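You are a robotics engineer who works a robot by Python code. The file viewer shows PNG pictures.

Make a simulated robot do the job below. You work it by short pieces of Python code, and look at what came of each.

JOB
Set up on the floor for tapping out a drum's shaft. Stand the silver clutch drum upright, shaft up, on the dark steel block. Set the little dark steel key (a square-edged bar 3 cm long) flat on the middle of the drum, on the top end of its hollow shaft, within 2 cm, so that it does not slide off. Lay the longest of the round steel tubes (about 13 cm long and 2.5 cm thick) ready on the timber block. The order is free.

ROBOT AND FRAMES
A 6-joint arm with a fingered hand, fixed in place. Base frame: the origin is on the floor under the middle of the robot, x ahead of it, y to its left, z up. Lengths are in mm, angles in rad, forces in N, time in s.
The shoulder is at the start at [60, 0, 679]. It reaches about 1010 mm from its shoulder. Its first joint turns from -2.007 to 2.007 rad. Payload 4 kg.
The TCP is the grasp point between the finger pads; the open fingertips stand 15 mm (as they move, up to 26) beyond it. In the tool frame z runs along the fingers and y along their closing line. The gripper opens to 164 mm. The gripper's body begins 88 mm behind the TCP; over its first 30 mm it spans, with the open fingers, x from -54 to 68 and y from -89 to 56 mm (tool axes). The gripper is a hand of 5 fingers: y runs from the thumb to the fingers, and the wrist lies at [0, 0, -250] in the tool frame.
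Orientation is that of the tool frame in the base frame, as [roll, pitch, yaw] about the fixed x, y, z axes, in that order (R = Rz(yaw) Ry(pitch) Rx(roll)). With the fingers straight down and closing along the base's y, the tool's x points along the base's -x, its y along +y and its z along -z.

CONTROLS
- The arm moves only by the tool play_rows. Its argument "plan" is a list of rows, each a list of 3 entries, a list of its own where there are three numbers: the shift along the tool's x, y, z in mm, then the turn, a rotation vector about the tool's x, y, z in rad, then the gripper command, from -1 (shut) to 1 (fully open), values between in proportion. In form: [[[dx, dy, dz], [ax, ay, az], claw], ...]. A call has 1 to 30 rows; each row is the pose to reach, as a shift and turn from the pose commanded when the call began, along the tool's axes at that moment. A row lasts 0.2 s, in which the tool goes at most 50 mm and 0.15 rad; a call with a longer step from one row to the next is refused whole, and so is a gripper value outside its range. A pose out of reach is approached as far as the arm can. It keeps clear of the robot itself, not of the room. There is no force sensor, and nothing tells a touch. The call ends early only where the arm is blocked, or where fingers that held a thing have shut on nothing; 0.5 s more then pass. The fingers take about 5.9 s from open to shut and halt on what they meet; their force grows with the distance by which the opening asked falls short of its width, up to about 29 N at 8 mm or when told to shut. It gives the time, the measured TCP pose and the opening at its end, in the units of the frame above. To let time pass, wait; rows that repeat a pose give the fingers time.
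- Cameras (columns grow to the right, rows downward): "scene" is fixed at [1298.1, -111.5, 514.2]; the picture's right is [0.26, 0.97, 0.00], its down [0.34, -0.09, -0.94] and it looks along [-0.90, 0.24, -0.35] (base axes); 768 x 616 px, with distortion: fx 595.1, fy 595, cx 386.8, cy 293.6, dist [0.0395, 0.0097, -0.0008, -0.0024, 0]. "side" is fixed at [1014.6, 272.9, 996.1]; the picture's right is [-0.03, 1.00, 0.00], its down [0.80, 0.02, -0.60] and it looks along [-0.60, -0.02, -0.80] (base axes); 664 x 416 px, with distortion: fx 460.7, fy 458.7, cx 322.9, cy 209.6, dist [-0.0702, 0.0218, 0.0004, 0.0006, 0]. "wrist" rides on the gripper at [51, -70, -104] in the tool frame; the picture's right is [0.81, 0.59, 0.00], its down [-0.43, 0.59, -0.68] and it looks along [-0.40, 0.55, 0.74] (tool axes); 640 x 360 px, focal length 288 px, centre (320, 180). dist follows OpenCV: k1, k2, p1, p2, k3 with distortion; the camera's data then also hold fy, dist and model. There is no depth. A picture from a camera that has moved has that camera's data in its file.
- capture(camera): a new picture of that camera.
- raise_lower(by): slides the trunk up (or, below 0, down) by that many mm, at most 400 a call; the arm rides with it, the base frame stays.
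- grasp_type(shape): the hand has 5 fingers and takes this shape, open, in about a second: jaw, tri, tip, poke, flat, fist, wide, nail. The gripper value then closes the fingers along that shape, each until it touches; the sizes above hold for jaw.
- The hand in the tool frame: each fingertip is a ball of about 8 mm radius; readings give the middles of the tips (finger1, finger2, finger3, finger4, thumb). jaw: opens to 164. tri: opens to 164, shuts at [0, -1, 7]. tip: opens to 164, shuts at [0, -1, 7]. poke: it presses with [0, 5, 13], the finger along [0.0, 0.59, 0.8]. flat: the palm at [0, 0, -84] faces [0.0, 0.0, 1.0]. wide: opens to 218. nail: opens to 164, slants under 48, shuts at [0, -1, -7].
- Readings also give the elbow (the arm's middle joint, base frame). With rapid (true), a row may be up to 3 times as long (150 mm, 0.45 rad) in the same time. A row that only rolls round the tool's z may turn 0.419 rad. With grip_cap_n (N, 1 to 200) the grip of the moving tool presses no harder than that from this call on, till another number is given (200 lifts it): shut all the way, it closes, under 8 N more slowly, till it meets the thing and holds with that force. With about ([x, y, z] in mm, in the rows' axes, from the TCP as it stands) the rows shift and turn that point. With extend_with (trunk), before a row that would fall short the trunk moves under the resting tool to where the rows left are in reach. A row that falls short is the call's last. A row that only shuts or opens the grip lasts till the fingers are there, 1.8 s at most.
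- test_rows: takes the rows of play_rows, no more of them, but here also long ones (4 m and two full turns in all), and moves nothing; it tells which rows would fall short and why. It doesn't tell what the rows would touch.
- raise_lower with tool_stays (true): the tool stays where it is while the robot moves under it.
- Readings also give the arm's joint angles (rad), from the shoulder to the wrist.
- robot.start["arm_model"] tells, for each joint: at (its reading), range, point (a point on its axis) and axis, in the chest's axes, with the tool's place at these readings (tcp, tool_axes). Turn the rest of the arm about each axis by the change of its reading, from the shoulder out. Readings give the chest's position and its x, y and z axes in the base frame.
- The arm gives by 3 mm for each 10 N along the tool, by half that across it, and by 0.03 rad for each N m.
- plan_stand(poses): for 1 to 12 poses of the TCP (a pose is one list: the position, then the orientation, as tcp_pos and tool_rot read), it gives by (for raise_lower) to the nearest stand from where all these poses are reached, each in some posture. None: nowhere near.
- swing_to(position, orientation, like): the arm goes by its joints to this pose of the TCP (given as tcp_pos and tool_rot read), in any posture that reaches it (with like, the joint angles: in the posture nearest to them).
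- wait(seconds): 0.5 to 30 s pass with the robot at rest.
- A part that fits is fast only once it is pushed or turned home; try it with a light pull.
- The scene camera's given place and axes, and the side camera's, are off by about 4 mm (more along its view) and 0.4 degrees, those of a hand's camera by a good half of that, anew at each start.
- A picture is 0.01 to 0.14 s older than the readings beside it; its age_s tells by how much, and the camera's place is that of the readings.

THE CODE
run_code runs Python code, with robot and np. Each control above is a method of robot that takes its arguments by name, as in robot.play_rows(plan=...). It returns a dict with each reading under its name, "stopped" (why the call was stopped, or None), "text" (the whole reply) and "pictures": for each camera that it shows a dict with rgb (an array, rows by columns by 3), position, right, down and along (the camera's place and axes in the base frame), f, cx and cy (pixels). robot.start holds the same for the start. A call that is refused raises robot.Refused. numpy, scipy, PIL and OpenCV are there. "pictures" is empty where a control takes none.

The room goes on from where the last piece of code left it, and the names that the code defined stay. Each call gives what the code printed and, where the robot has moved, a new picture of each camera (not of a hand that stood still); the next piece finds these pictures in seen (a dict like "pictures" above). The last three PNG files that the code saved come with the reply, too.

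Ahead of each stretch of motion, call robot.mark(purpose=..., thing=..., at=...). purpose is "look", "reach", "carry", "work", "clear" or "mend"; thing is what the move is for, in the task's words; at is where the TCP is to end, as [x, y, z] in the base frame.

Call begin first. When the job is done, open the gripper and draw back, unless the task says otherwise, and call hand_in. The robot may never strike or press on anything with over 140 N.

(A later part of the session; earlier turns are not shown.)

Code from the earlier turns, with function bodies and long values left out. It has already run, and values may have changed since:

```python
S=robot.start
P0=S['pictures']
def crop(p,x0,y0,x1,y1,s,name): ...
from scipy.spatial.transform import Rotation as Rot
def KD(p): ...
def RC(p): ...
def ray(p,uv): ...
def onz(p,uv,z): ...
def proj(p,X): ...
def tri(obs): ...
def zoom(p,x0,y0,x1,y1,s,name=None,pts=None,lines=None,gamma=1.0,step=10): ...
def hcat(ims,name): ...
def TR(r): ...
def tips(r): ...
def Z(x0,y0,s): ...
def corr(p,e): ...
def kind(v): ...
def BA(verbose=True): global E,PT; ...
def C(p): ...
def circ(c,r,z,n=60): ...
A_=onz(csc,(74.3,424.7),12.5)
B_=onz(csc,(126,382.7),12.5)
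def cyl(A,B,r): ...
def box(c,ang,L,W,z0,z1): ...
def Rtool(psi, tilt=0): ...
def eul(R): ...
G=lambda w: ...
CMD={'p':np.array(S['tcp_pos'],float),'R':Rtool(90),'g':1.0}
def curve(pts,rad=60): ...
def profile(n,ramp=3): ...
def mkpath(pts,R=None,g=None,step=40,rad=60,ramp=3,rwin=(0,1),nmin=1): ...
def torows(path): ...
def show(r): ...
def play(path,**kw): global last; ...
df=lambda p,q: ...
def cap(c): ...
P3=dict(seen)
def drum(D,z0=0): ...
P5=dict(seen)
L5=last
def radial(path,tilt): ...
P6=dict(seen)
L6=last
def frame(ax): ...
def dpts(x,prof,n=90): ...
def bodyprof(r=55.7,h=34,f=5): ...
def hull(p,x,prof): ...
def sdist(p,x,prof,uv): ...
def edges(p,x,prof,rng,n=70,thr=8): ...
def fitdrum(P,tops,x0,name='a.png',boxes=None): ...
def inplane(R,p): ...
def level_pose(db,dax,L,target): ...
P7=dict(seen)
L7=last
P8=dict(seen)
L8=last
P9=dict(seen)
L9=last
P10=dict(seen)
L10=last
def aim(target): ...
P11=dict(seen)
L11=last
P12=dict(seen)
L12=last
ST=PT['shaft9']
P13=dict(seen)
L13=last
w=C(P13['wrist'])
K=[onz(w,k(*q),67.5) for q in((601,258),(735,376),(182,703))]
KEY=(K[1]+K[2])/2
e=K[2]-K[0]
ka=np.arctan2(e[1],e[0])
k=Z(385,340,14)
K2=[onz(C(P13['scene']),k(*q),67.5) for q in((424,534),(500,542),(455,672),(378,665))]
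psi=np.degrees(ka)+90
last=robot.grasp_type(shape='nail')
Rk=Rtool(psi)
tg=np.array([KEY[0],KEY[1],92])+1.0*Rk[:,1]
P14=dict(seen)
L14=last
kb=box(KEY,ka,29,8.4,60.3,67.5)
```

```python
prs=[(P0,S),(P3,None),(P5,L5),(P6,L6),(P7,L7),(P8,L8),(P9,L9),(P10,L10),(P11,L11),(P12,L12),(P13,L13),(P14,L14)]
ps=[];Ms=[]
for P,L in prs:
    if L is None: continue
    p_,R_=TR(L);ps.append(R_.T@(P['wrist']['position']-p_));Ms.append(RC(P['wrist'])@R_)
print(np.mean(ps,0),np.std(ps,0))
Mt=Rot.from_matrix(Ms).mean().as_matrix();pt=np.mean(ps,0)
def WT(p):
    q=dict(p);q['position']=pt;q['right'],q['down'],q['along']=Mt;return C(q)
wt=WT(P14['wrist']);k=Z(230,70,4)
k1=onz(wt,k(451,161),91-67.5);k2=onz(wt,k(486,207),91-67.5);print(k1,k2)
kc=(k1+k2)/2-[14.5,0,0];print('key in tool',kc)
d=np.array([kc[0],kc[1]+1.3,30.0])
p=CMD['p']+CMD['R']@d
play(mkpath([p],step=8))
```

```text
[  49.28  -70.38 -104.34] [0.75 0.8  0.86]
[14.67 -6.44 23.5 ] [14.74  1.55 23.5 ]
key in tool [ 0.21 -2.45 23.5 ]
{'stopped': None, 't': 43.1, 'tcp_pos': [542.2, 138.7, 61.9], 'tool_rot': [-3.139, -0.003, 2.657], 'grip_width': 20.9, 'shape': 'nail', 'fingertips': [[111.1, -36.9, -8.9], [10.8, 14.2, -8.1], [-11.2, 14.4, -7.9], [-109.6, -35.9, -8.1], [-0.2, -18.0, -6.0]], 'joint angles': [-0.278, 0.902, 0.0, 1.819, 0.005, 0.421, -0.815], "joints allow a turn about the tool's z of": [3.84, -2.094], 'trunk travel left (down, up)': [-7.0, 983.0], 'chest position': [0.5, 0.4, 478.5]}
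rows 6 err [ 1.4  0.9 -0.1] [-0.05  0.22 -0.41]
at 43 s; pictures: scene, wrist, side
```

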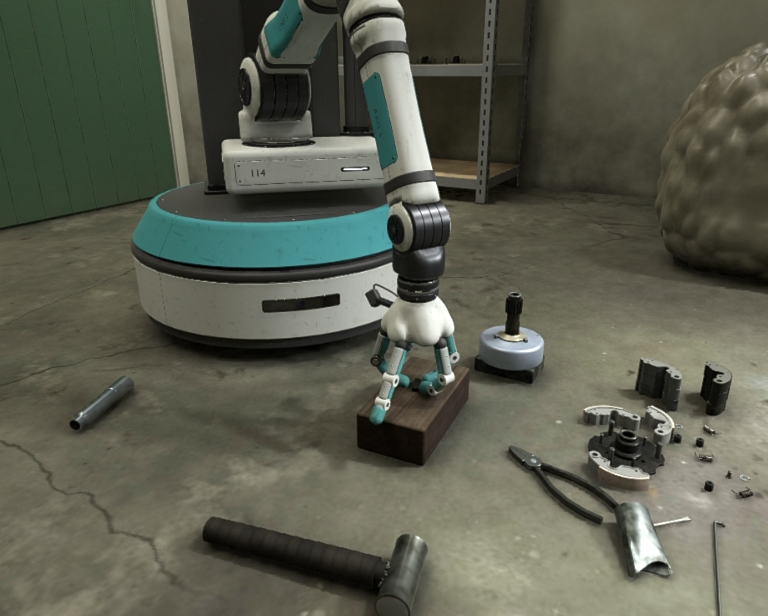

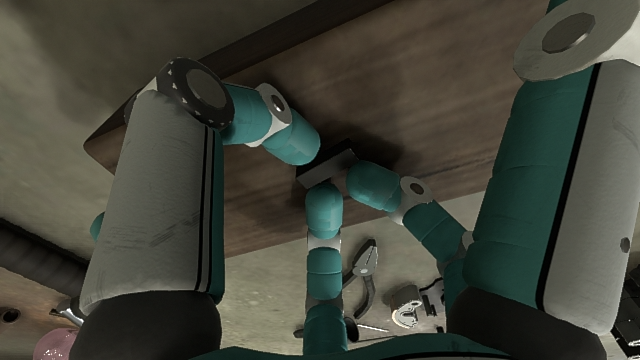

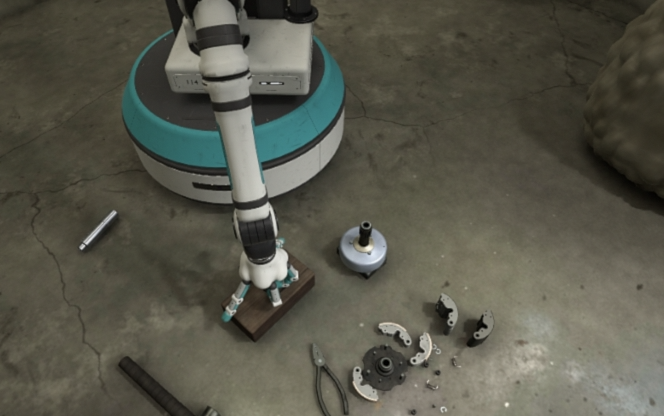

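```python
P15=dict(seen);L15=last
AM=S['arm_model']
def FK(q):
    p=np.array(AM['tcp'],float)
    for i in range(6,-1,-1):
        ax=np.array(AM['axis'][i],float)
        if not ax.any():continue
        R=Rot.from_rotvec(ax/np.linalg.norm(ax)*(q[i]-AM['at'][i])).as_matrix();o=np.array(AM['point'][i]);p=o+R@(p-o)
    return p
for L in (L9,L10,L11,L12,L13,L14,L15): print(FK(L['joint angles'])+[1,1,477],L['tcp_pos'])
hcat([zoom(C(P15['wrist']),230,70,440,250,4,gamma=.6,step=20),zoom(C(P15['scene']),365,330,470,425,8,gamma=.6,pts=tips(last))],'a.png')
```

```text
[423.54 348.8  193.17] [422.7, 349.1, 191.3]
[544.04 138.36 103.65] [543.2, 137.7, 102.2]
[546.67 139.08  76.93] [545.5, 139.2, 76.6]
[547.16 138.28  76.93] [545.5, 138.0, 75.5]
[545.71 137.56 109.13] [545.2, 136.8, 108.5]
[542.62 140.07  93.06] [542.7, 139.7, 90.9]
[542.57 138.5   63.45] [542.2, 138.7, 61.9]
at 43 s; pictures: a.png
```

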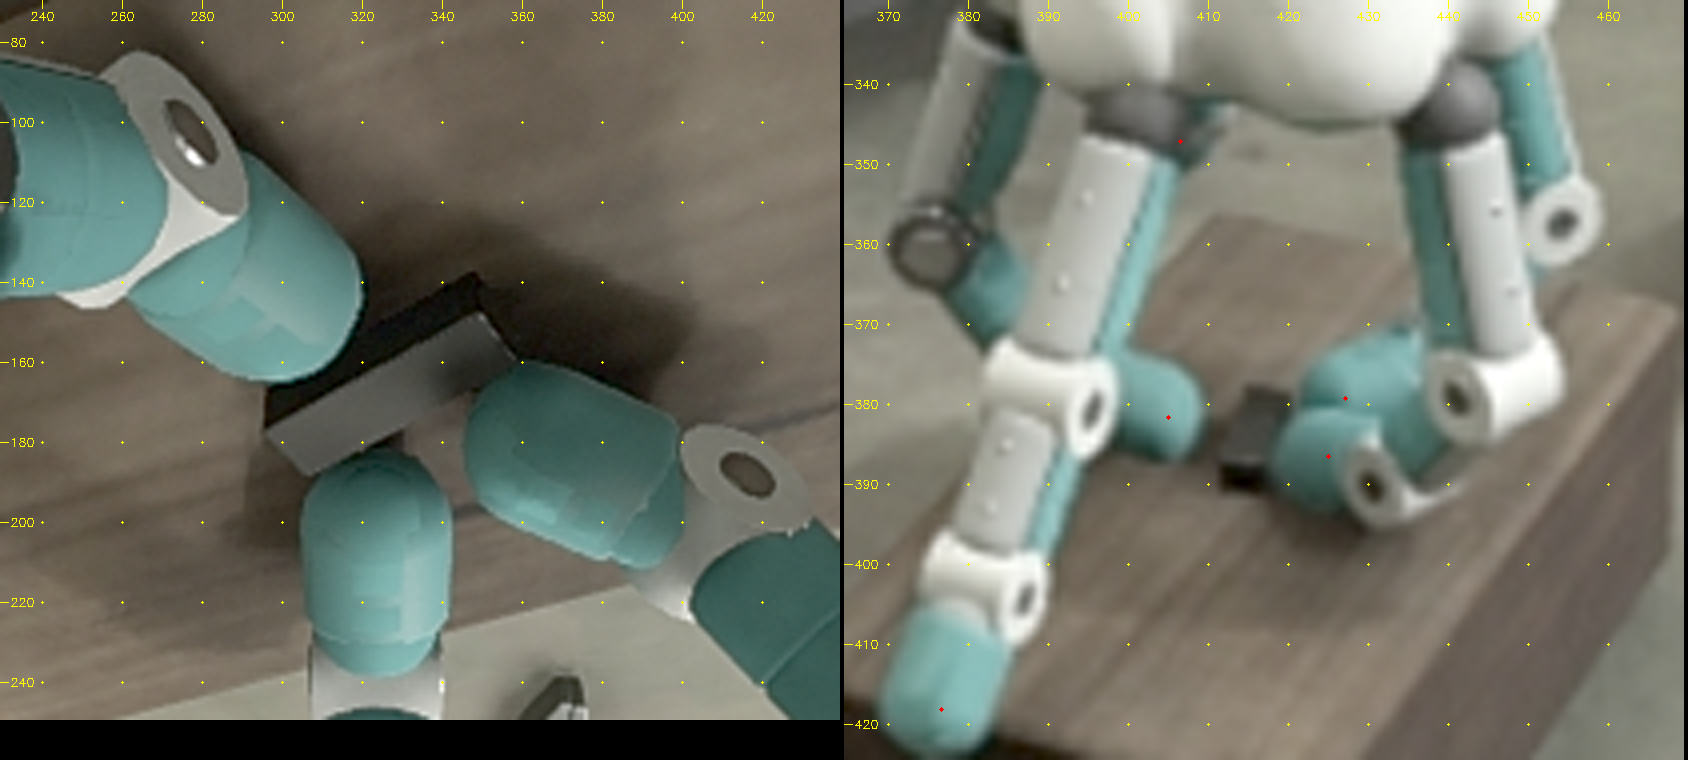

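```python
p=CMD['p']+[0,0,-3]
play([(p+[0,0,1.2],CMD['R'],CMD['g']),(p,CMD['R'],CMD['g'])])
w16=robot.capture(camera='wrist')['pictures']['wrist'];s16=robot.capture(camera='scene')['pictures']['scene']
print(FK(last['joint angles'])+[1,1,477])
hcat([zoom(C(w16),230,70,440,250,4,gamma=.6,step=20),zoom(C(s16),365,330,470,425,8,gamma=.6,pts=tips(last))],'a.png')
```

```text
{'stopped': None, 't': 43.7, 'tcp_pos': [542.4, 138.2, 59.6], 'tool_rot': [-3.139, -0.001, 2.657], 'grip_width': 21.0, 'shape': 'nail', 'fingertips': [[111.1, -36.9, -8.9], [10.8, 14.2, -8.1], [-11.2, 14.4, -7.9], [-109.6, -35.9, -8.1], [0.4, -18.5, -8.1]], 'joint angles': [-0.278, 0.908, 0.0, 1.817, 0.003, 0.419, -0.813], "joints allow a turn about the tool's z of": [3.84, -2.094], 'trunk travel left (down, up)': [-7.0, 983.0], 'chest position': [0.5, 0.4, 478.5]}
rows 2 err [1.6 0.4 0.6] [-0.11  0.12 -0.41]
[541.87 138.09  60.84]
at 44 s; pictures: scene, wrist, side, a.png
```

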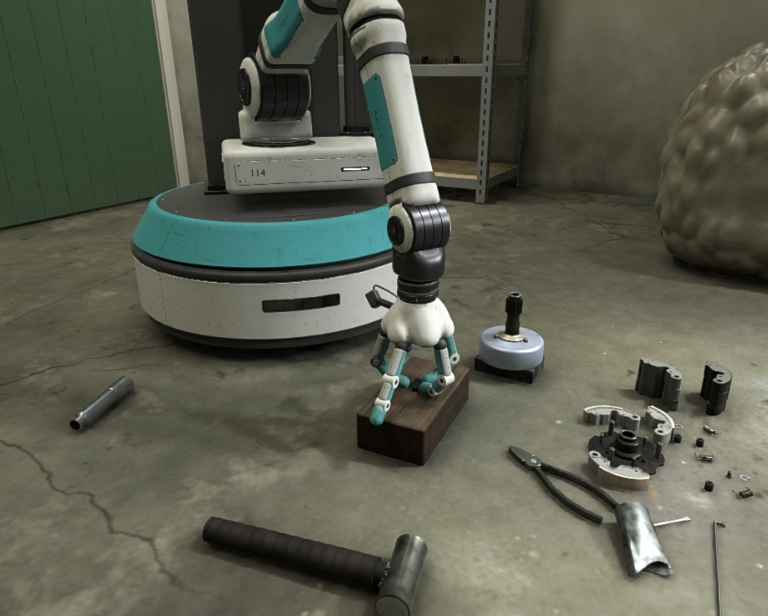

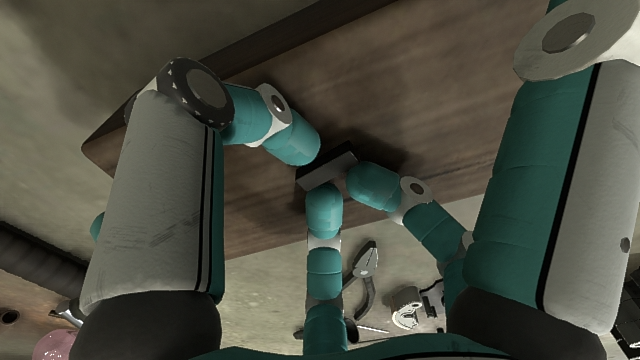

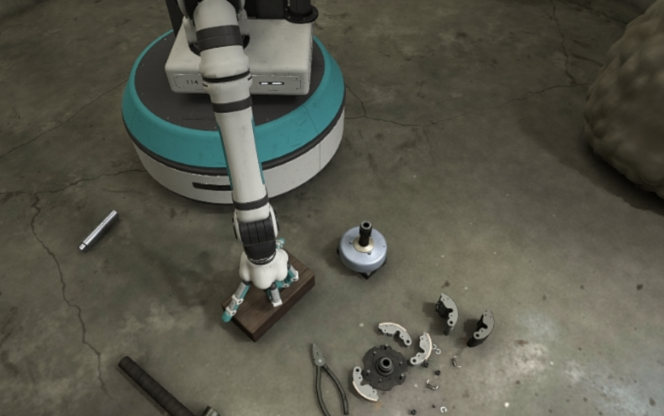

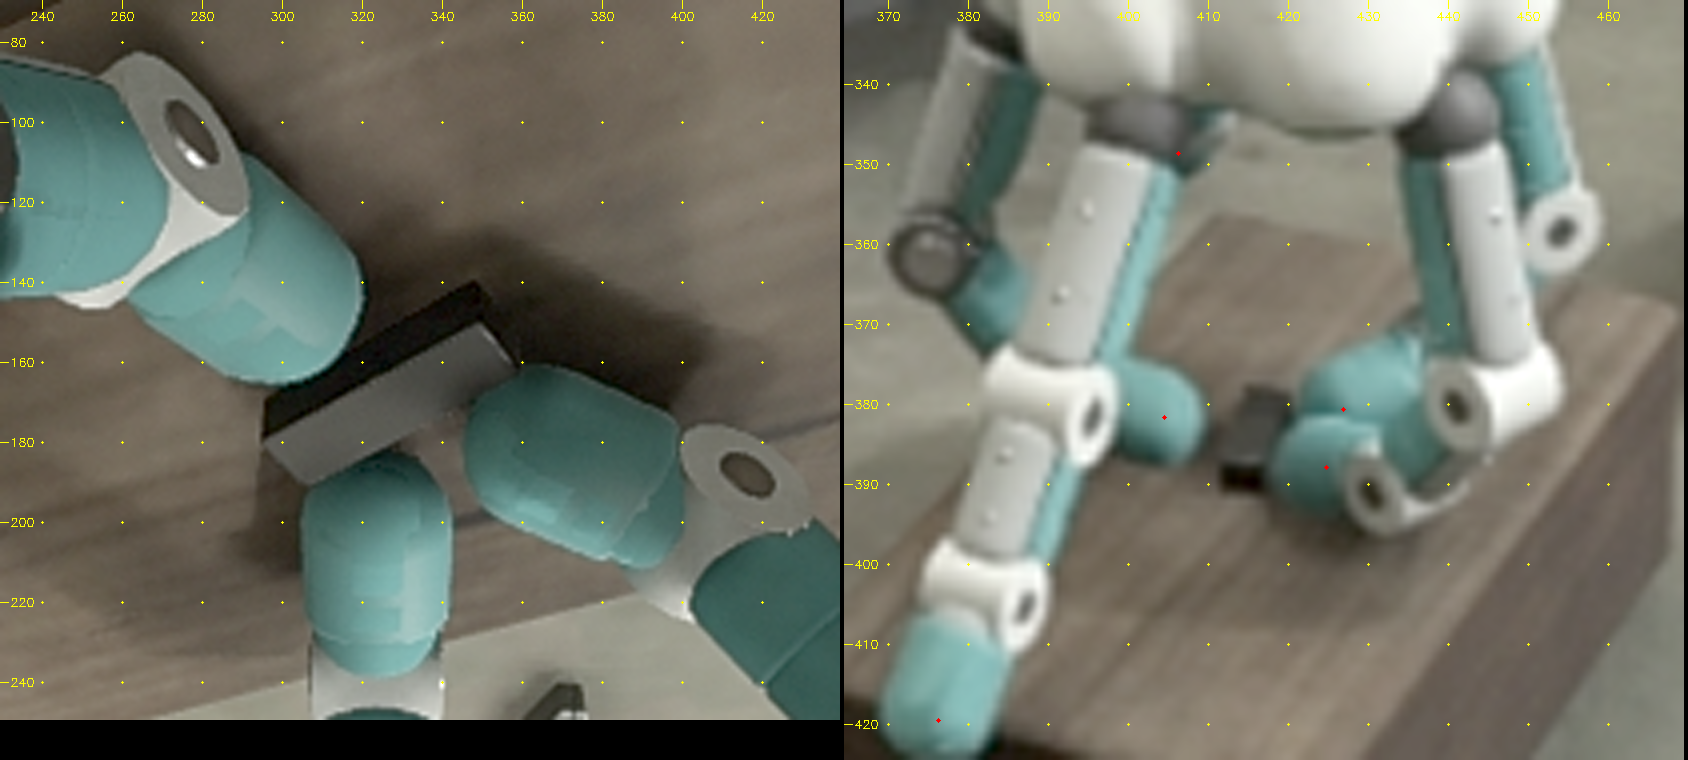

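```python
play([(CMD['p'],CMD['R'],-1)],grip_cap_n=5)
w17=robot.capture(camera='wrist')['pictures']['wrist'];s17=robot.capture(camera='scene')['pictures']['scene'];L17=last
hcat([zoom(C(w17),260,110,400,230,6,gamma=.6,step=20),zoom(C(s17),385,355,450,410,12,gamma=.6,pts=tips(last))],'a.png')
```

```text
{'stopped': None, 't': 45.0, 'tcp_pos': [542.5, 138.4, 59.6], 'tool_rot': [-3.141, -0.001, 2.657], 'grip_width': 8.8, 'shape': 'nail', 'fingertips': [[106.1, -33.7, -3.8], [6.9, 9.9, -7.7], [-6.4, 10.5, -8.3], [-105.2, -33.9, -3.8], [0.1, -10.6, -8.4]], 'joint angles': [-0.278, 0.908, 0.0, 1.817, 0.007, 0.417, -0.815], "joints allow a turn about the tool's z of": [3.84, -2.094], 'trunk travel left (down, up)': [-7.0, 983.0], 'chest position': [0.5, 0.4, 478.5]}
rows 1 err [1.7 0.6 0.6] [-0.    0.07 -0.41]
at 45 s; pictures: scene, wrist, side, a.png
```

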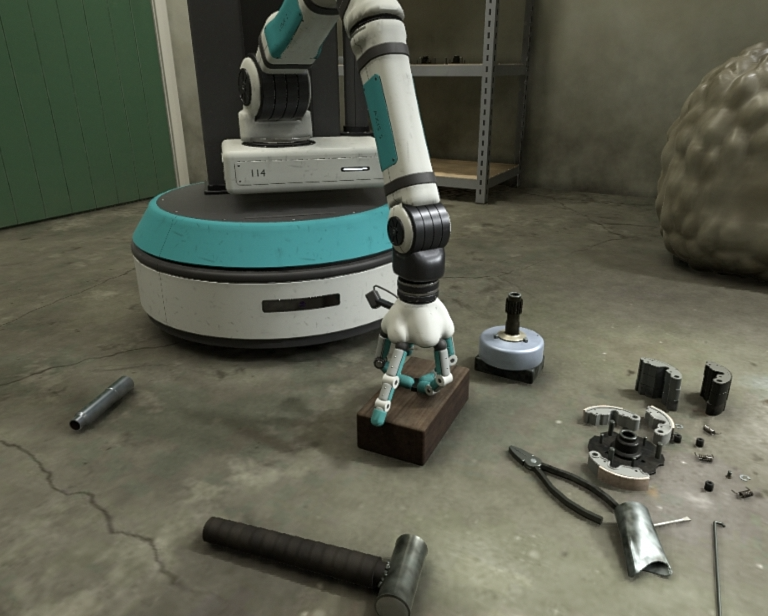

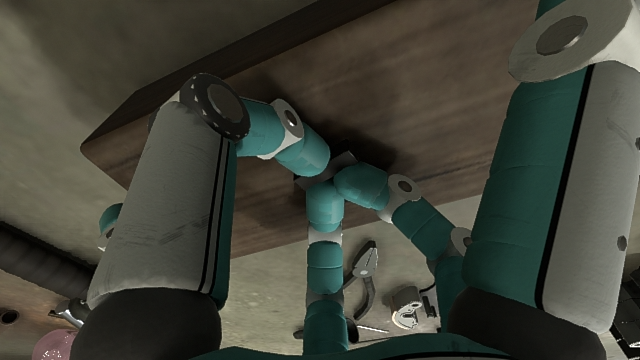

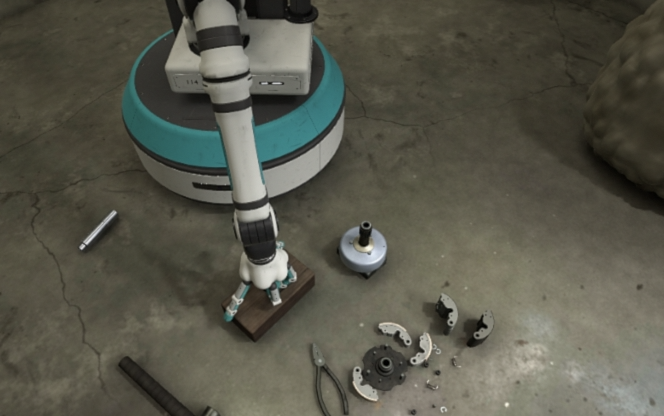

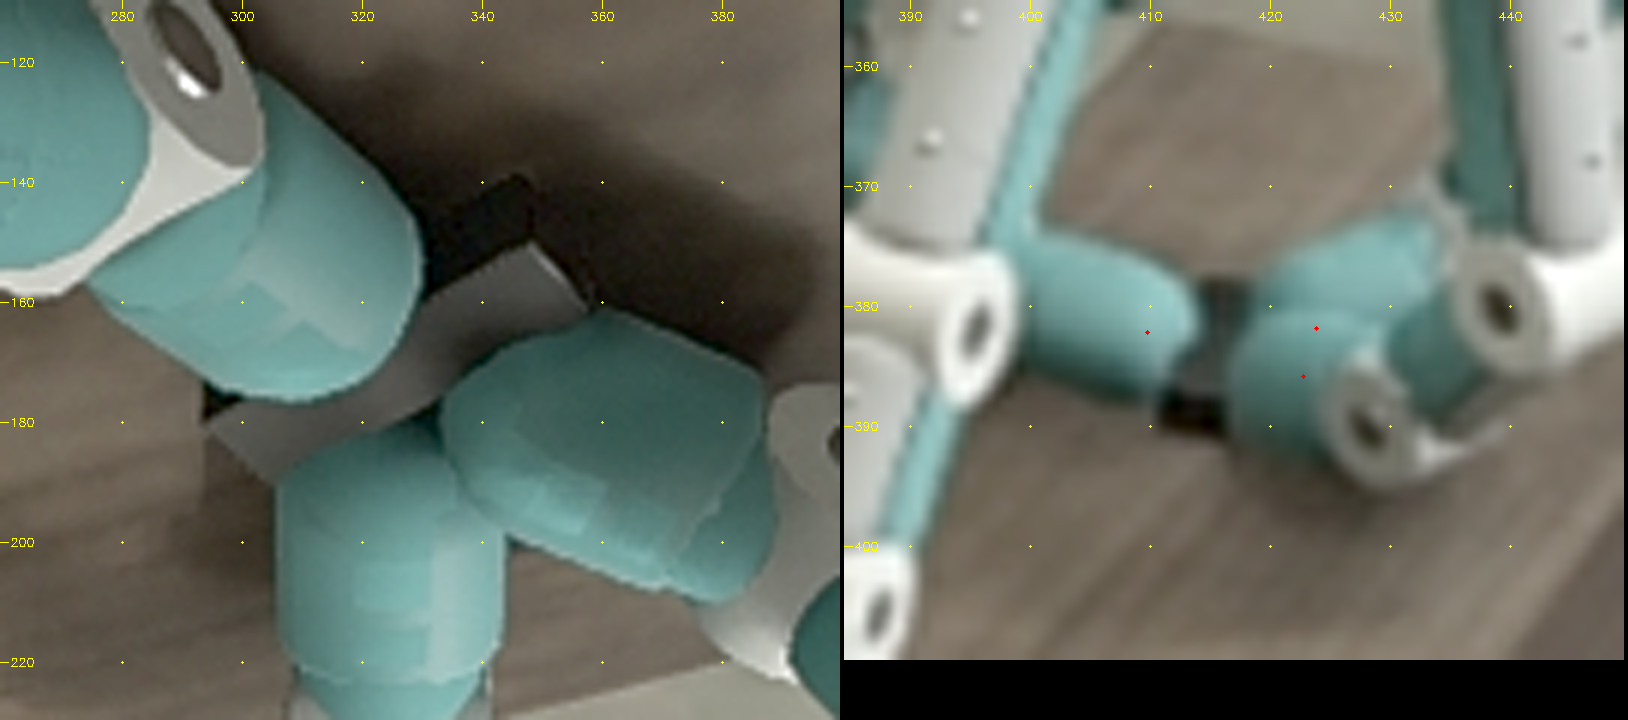

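```python
robot.mark(purpose='carry',thing='little dark steel key',at=[423,355,147])
C17=CMD['p'].copy()
play(mkpath([CMD['p']+[0,0,24]],step=8))
w18=robot.capture(camera='wrist')['pictures']['wrist'];s18=robot.capture(camera='scene')['pictures']['scene'];L18=last
hcat([zoom(C(w18),260,110,400,230,6,gamma=.6,step=20),zoom(C(s18),385,345,450,400,12,gamma=.6,pts=tips(last))],'a.png')
```

```text
{'stopped': None, 't': 46.5, 'tcp_pos': [541.4, 137.0, 82.9], 'tool_rot': [-3.141, 0.005, 2.66], 'grip_width': 8.0, 'shape': 'nail', 'fingertips': [[93.0, -31.6, 2.9], [7.6, 9.9, -7.5], [-6.4, 10.5, -8.3], [-95.8, -30.7, 2.6], [0.1, -10.6, -8.4]], 'joint angles': [-0.279, 0.85, 0.0, 1.848, -0.005, 0.438, -0.806], "joints allow a turn about the tool's z of": [3.84, -2.094], 'trunk travel left (down, up)': [-7.0, 983.0], 'chest position': [0.5, 0.4, 478.5]}
rows 6 err [ 0.6 -0.8 -0.1] [-0.16 -0.24 -0.24]
at 47 s; pictures: scene, wrist, side, a.png
```

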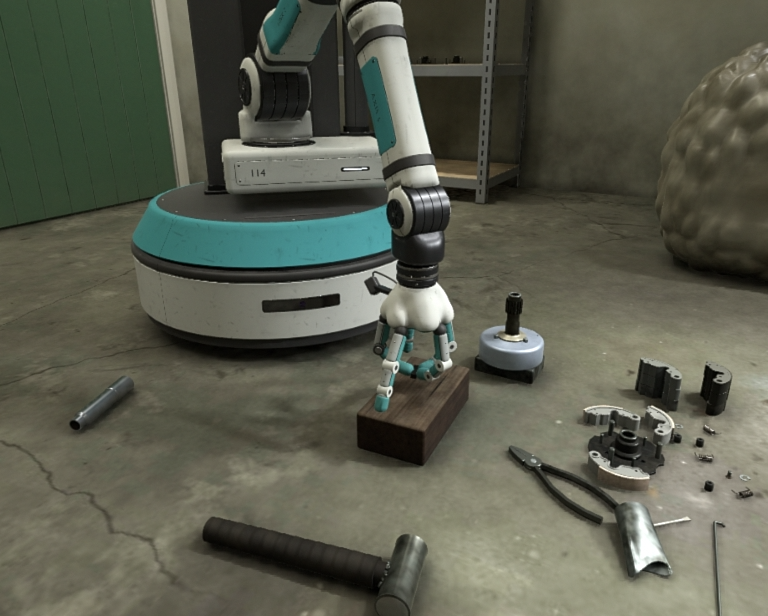

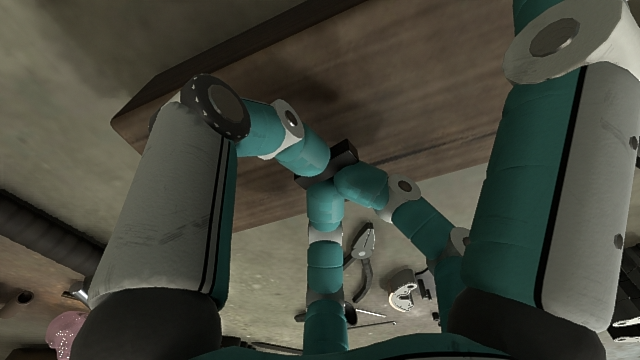

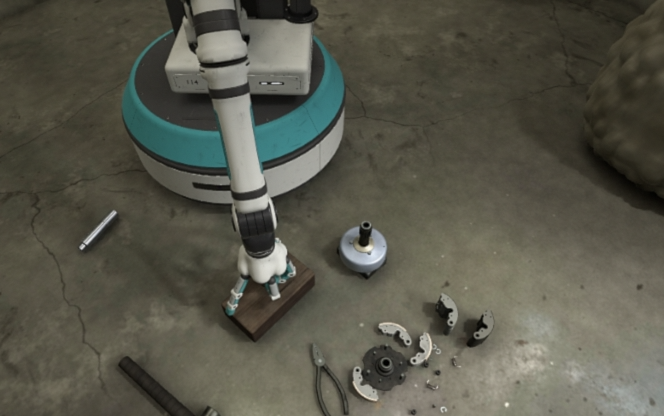

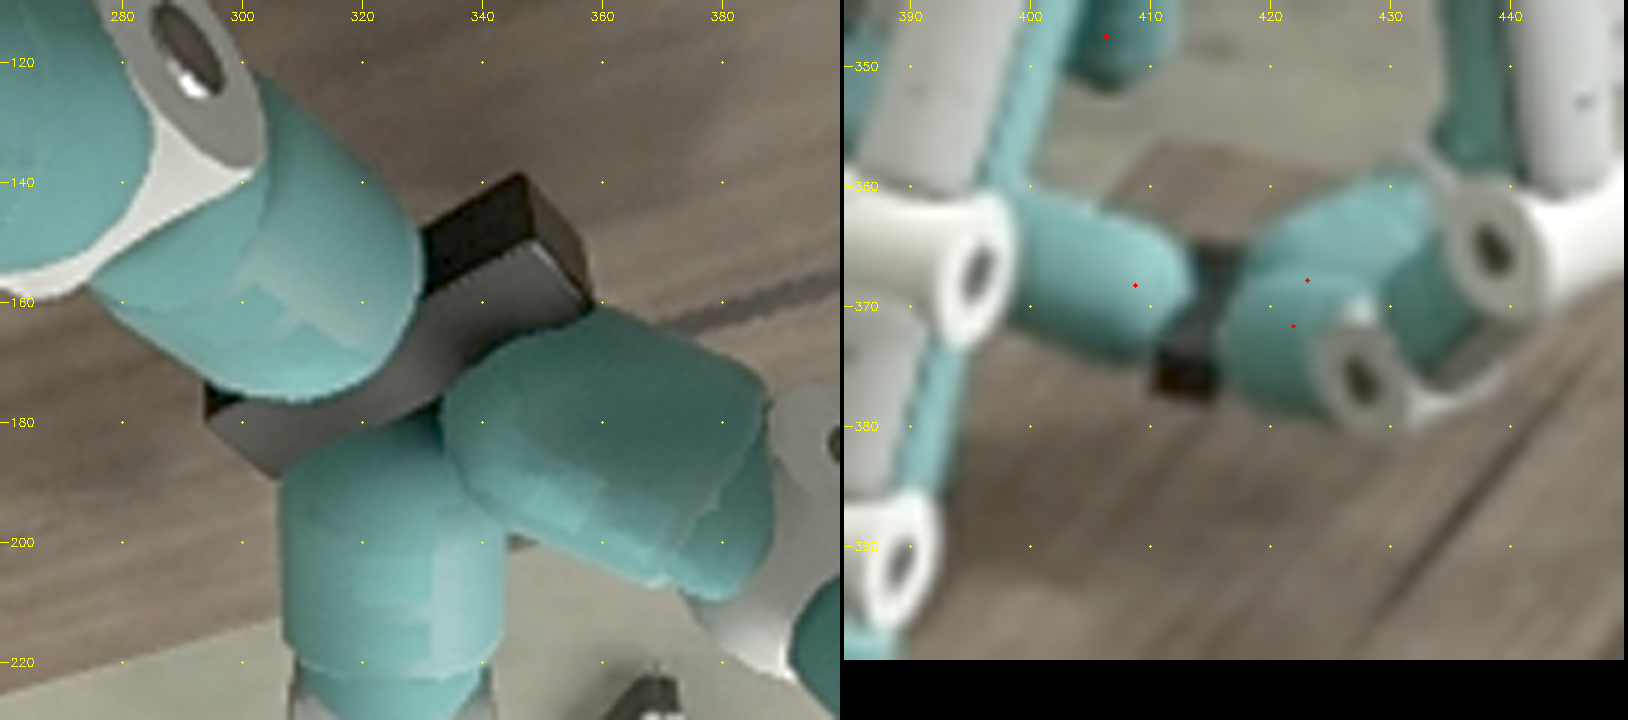

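```python
tg=np.array([ST[0],ST[1],159])+1.3*CMD['R'][:,1]-[.6,0,0]
play(mkpath([CMD['p']+[-10,18,75],tg+[12,-22,22],tg],step=30,rad=50,ramp=3))
P19={c:robot.capture(camera=c)['pictures'][c] for c in('wrist','scene','side')};L19=last
ring=[circ(ST,11,ST[2]),circ(ST,8,ST[2])]
hcat([zoom(C(P19['wrist']),260,90,400,220,6,gamma=.6,step=20,lines=ring),zoom(C(P19['scene']),485,260,545,315,12,gamma=.6,pts=tips(last))],'a.png')
```

```text
{'stopped': None, 't': 49.6, 'tcp_pos': [422.1, 356.1, 158.8], 'tool_rot': [-3.139, 0.007, 2.66], 'grip_width': 8.1, 'shape': 'nail', 'fingertips': [[93.0, -31.6, 2.9], [6.5, 10.1, -7.8], [-6.4, 10.5, -8.3], [-95.8, -30.7, 2.6], [0.1, -10.6, -8.4]], 'joint angles': [-0.777, 0.682, 0.0, 1.88, -0.007, 0.578, -0.307], "joints allow a turn about the tool's z of": [3.316, -2.618], 'trunk travel left (down, up)': [-7.0, 983.0], 'chest position': [1.2, 2.7, 478.4]}
rows 13 err [-0.29  1.29 -0.2 ] [-0.32 -0.29 -0.24]
at 50 s; pictures: scene, wrist, side, a.png
```

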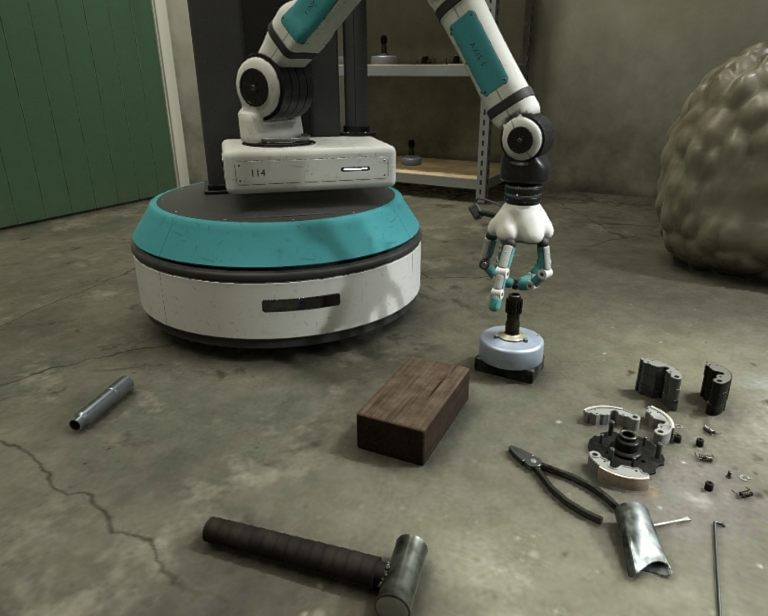

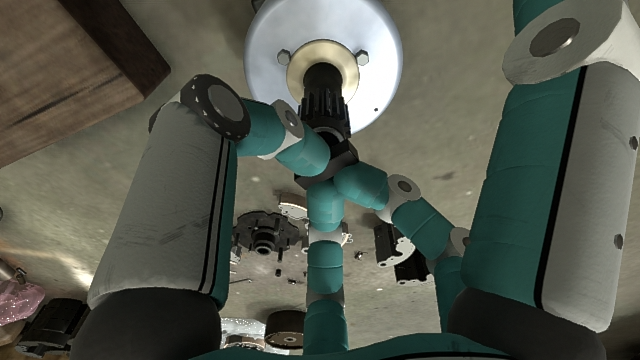

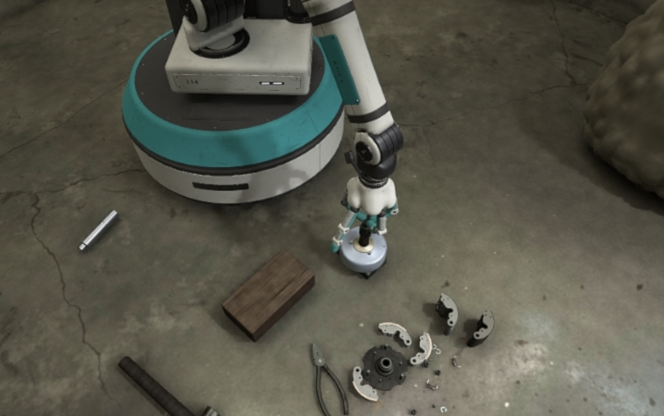

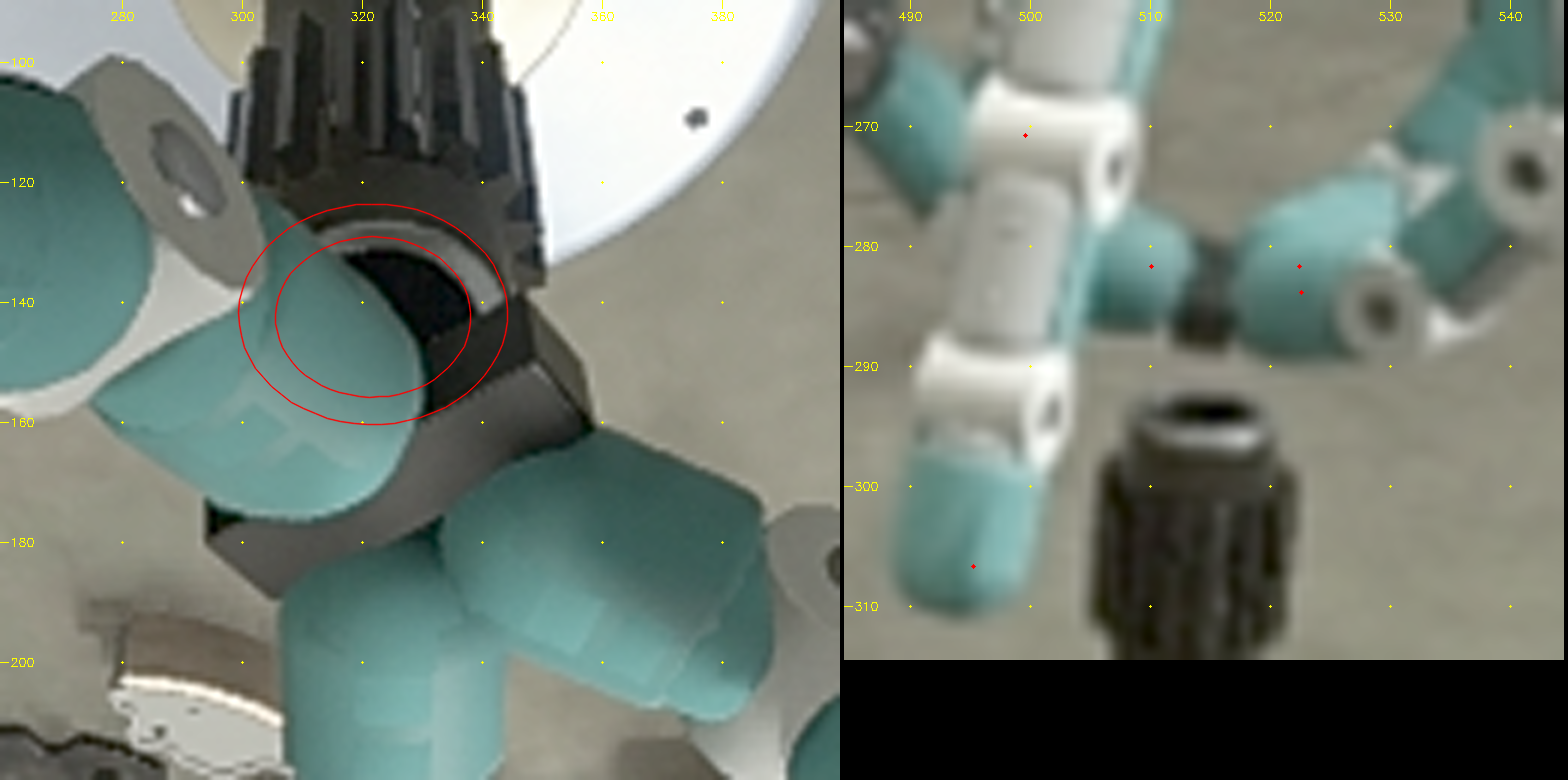

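```python
wt=WT(P19['wrist']);k=Z(260,90,6)
for zk in(-7,-8):
    Kt=[onz(wt,k(*q),zk) for q in((533,361),(596,428),(205,540),(278,600))];print(zk,np.array(Kt),np.mean(Kt,0))
for zs in(12,13,14): print(zs,onz(wt,(322.7,143.8),zs))
print(proj(C(P19['scene']),[ST+[0,0,h]-14.5*CMD['R'][:,0] for h in(0,12,13,14,15)]))
```

```text
-7 [[ 14.56  -5.    -7.  ]
 [ 15.05   2.67  -7.  ]
 [-14.35  -5.23  -7.  ]
 [-13.8    3.04  -7.  ]] [ 0.37 -1.13 -7.  ]
-8 [[ 14.9   -5.68  -8.  ]
 [ 15.38   1.91  -8.  ]
 [-13.71  -5.91  -8.  ]
 [-13.16   2.27  -8.  ]] [ 0.85 -1.85 -8.  ]
12 [-0.09 -2.41 12.  ]
13 [-0.5  -1.82 13.  ]
14 [-0.91 -1.23 14.  ]
[[514.17 296.94]
 [514.68 290.37]
 [514.72 289.82]
 [514.76 289.27]
 [514.81 288.72]]
at 50 s; pictures: none, as the robot has not moved
```

```python
p=CMD['p']+CMD['R']@np.array([-1.1,-0.3,14.6])
play(mkpath([p],step=4.5))
P20={c:robot.capture(camera=c)['pictures'][c] for c in('wrist','scene','side')};L20=last
hcat([zoom(C(P20['wrist']),260,90,400,220,6,gamma=.6,step=20),zoom(C(P20['scene']),485,265,545,320,12,gamma=.6)],'a.png')
print(FK(L19['joint angles']),FK(L20['joint angles']))
```

```text
{'stopped': None, 't': 51.1, 'tcp_pos': [424.5, 355.0, 144.7], 'tool_rot': [-3.141, 0.005, 2.66], 'grip_width': 8.7, 'shape': 'nail', 'fingertips': [[93.0, -31.6, 2.9], [6.5, 10.1, -7.8], [-6.4, 10.5, -8.3], [-95.8, -30.7, 2.6], [-0.4, -12.5, -8.0]], 'joint angles': [-0.775, 0.716, 0.0, 1.868, -0.005, 0.555, -0.311], "joints allow a turn about the tool's z of": [3.316, -2.618], 'trunk travel left (down, up)': [-7.0, 983.0], 'chest position': [1.1, 2.6, 478.5]}
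rows 6 err [1.27 0.96 0.3 ] [-0.16 -0.24 -0.24]
[ 421.59  353.95 -315.91] [ 423.21  354.55 -330.15]
at 51 s; pictures: scene, wrist, side, a.png
```

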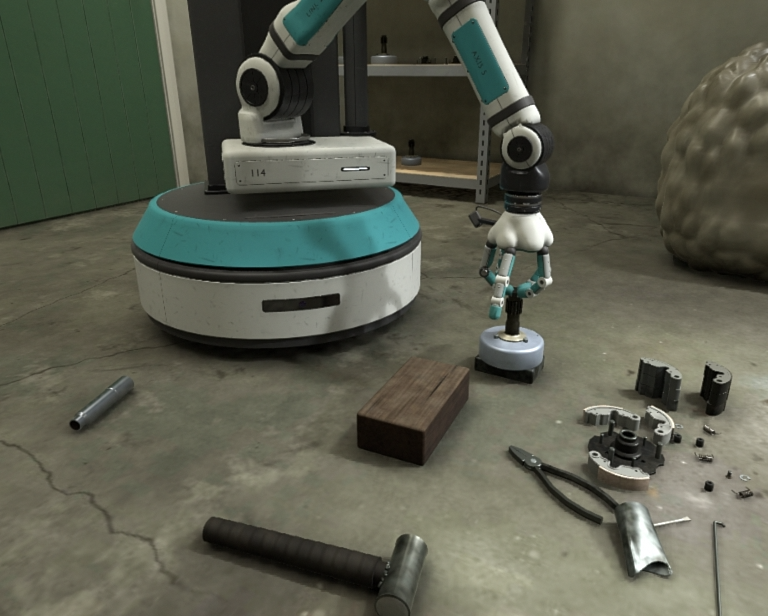

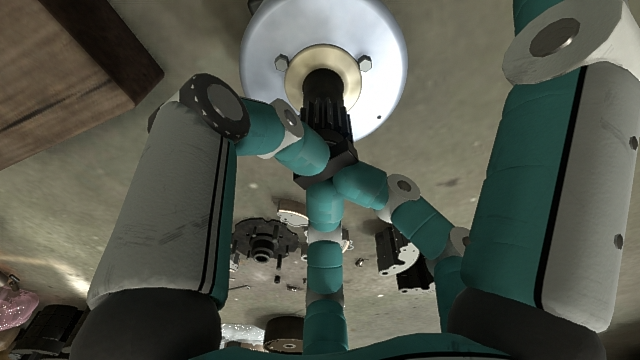

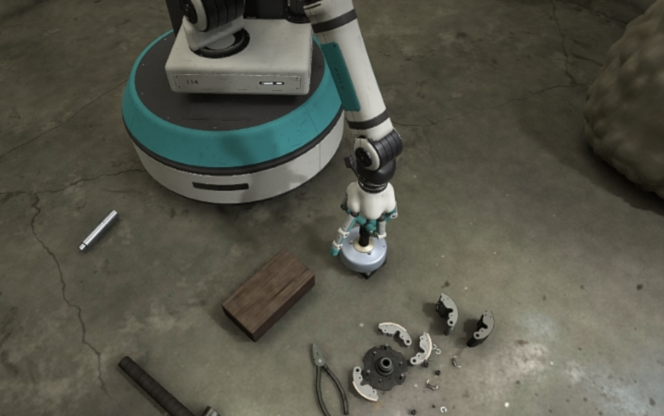

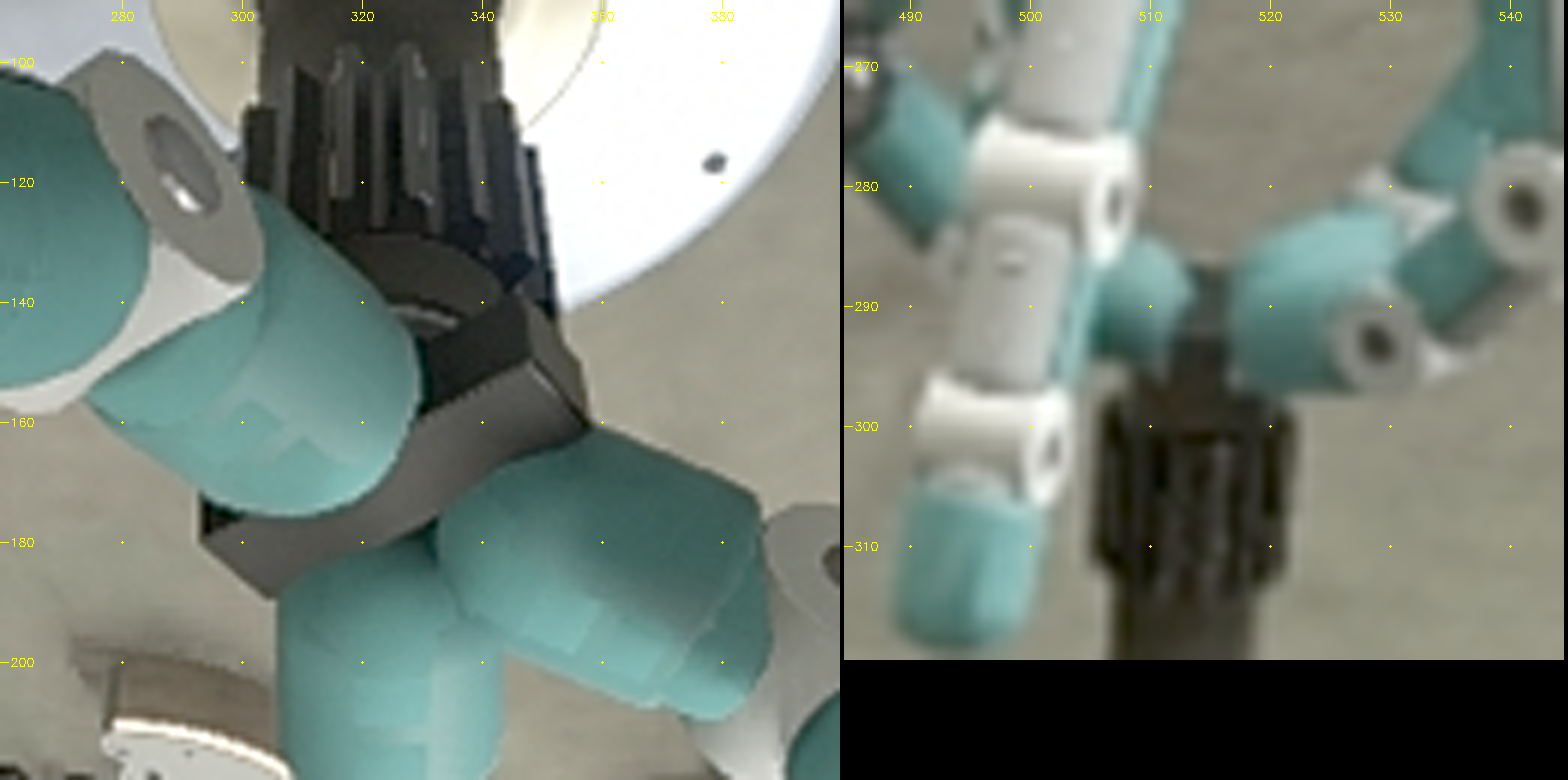

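```python
up=CMD['p']+[0,0,55]
robot.mark(purpose='clear',thing='little dark steel key',at=up.tolist())
play([(CMD['p'],CMD['R'],G(22))]+mkpath([up],None,G(22),step=16,ramp=4))
P21={c:robot.capture(camera=c)['pictures'][c] for c in('wrist','scene','side')};L21=last
hcat([zoom(C(P21['wrist']),270,40,390,170,6,gamma=.6,step=20),zoom(C(P21['scene']),490,265,540,320,12,gamma=.6)],'a.png')
hcat([zoom(C(P21['scene']),60,365,145,440,9,gamma=.7,lines=cyl(A_,B_,12.5)),zoom(C(P21['side']),70,200,130,260,12,gamma=.7,lines=cyl(A_,B_,12.5))],'b.png')
```

```text
{'stopped': None, 't': 53.8, 'tcp_pos': [422.5, 355.6, 197.7], 'tool_rot': [-3.139, 0.005, 2.66], 'grip_width': 22.0, 'shape': 'nail', 'fingertips': [[112.0, -35.9, -9.0], [10.8, 16.2, -7.6], [-11.2, 16.0, -7.2], [-111.6, -36.3, -10.4], [0.0, -18.9, -7.4]], 'joint angles': [-0.775, 0.597, 0.0, 1.895, -0.005, 0.648, -0.311], "joints allow a turn about the tool's z of": [3.316, -2.618], 'trunk travel left (down, up)': [-7.0, 983.0], 'chest position': [1.2, 2.7, 478.4]}
rows 7 err [-0.73  1.56 -1.7 ] [-0.26 -0.19 -0.24]
at 54 s; pictures: scene, wrist, side, a.png, b.png
```

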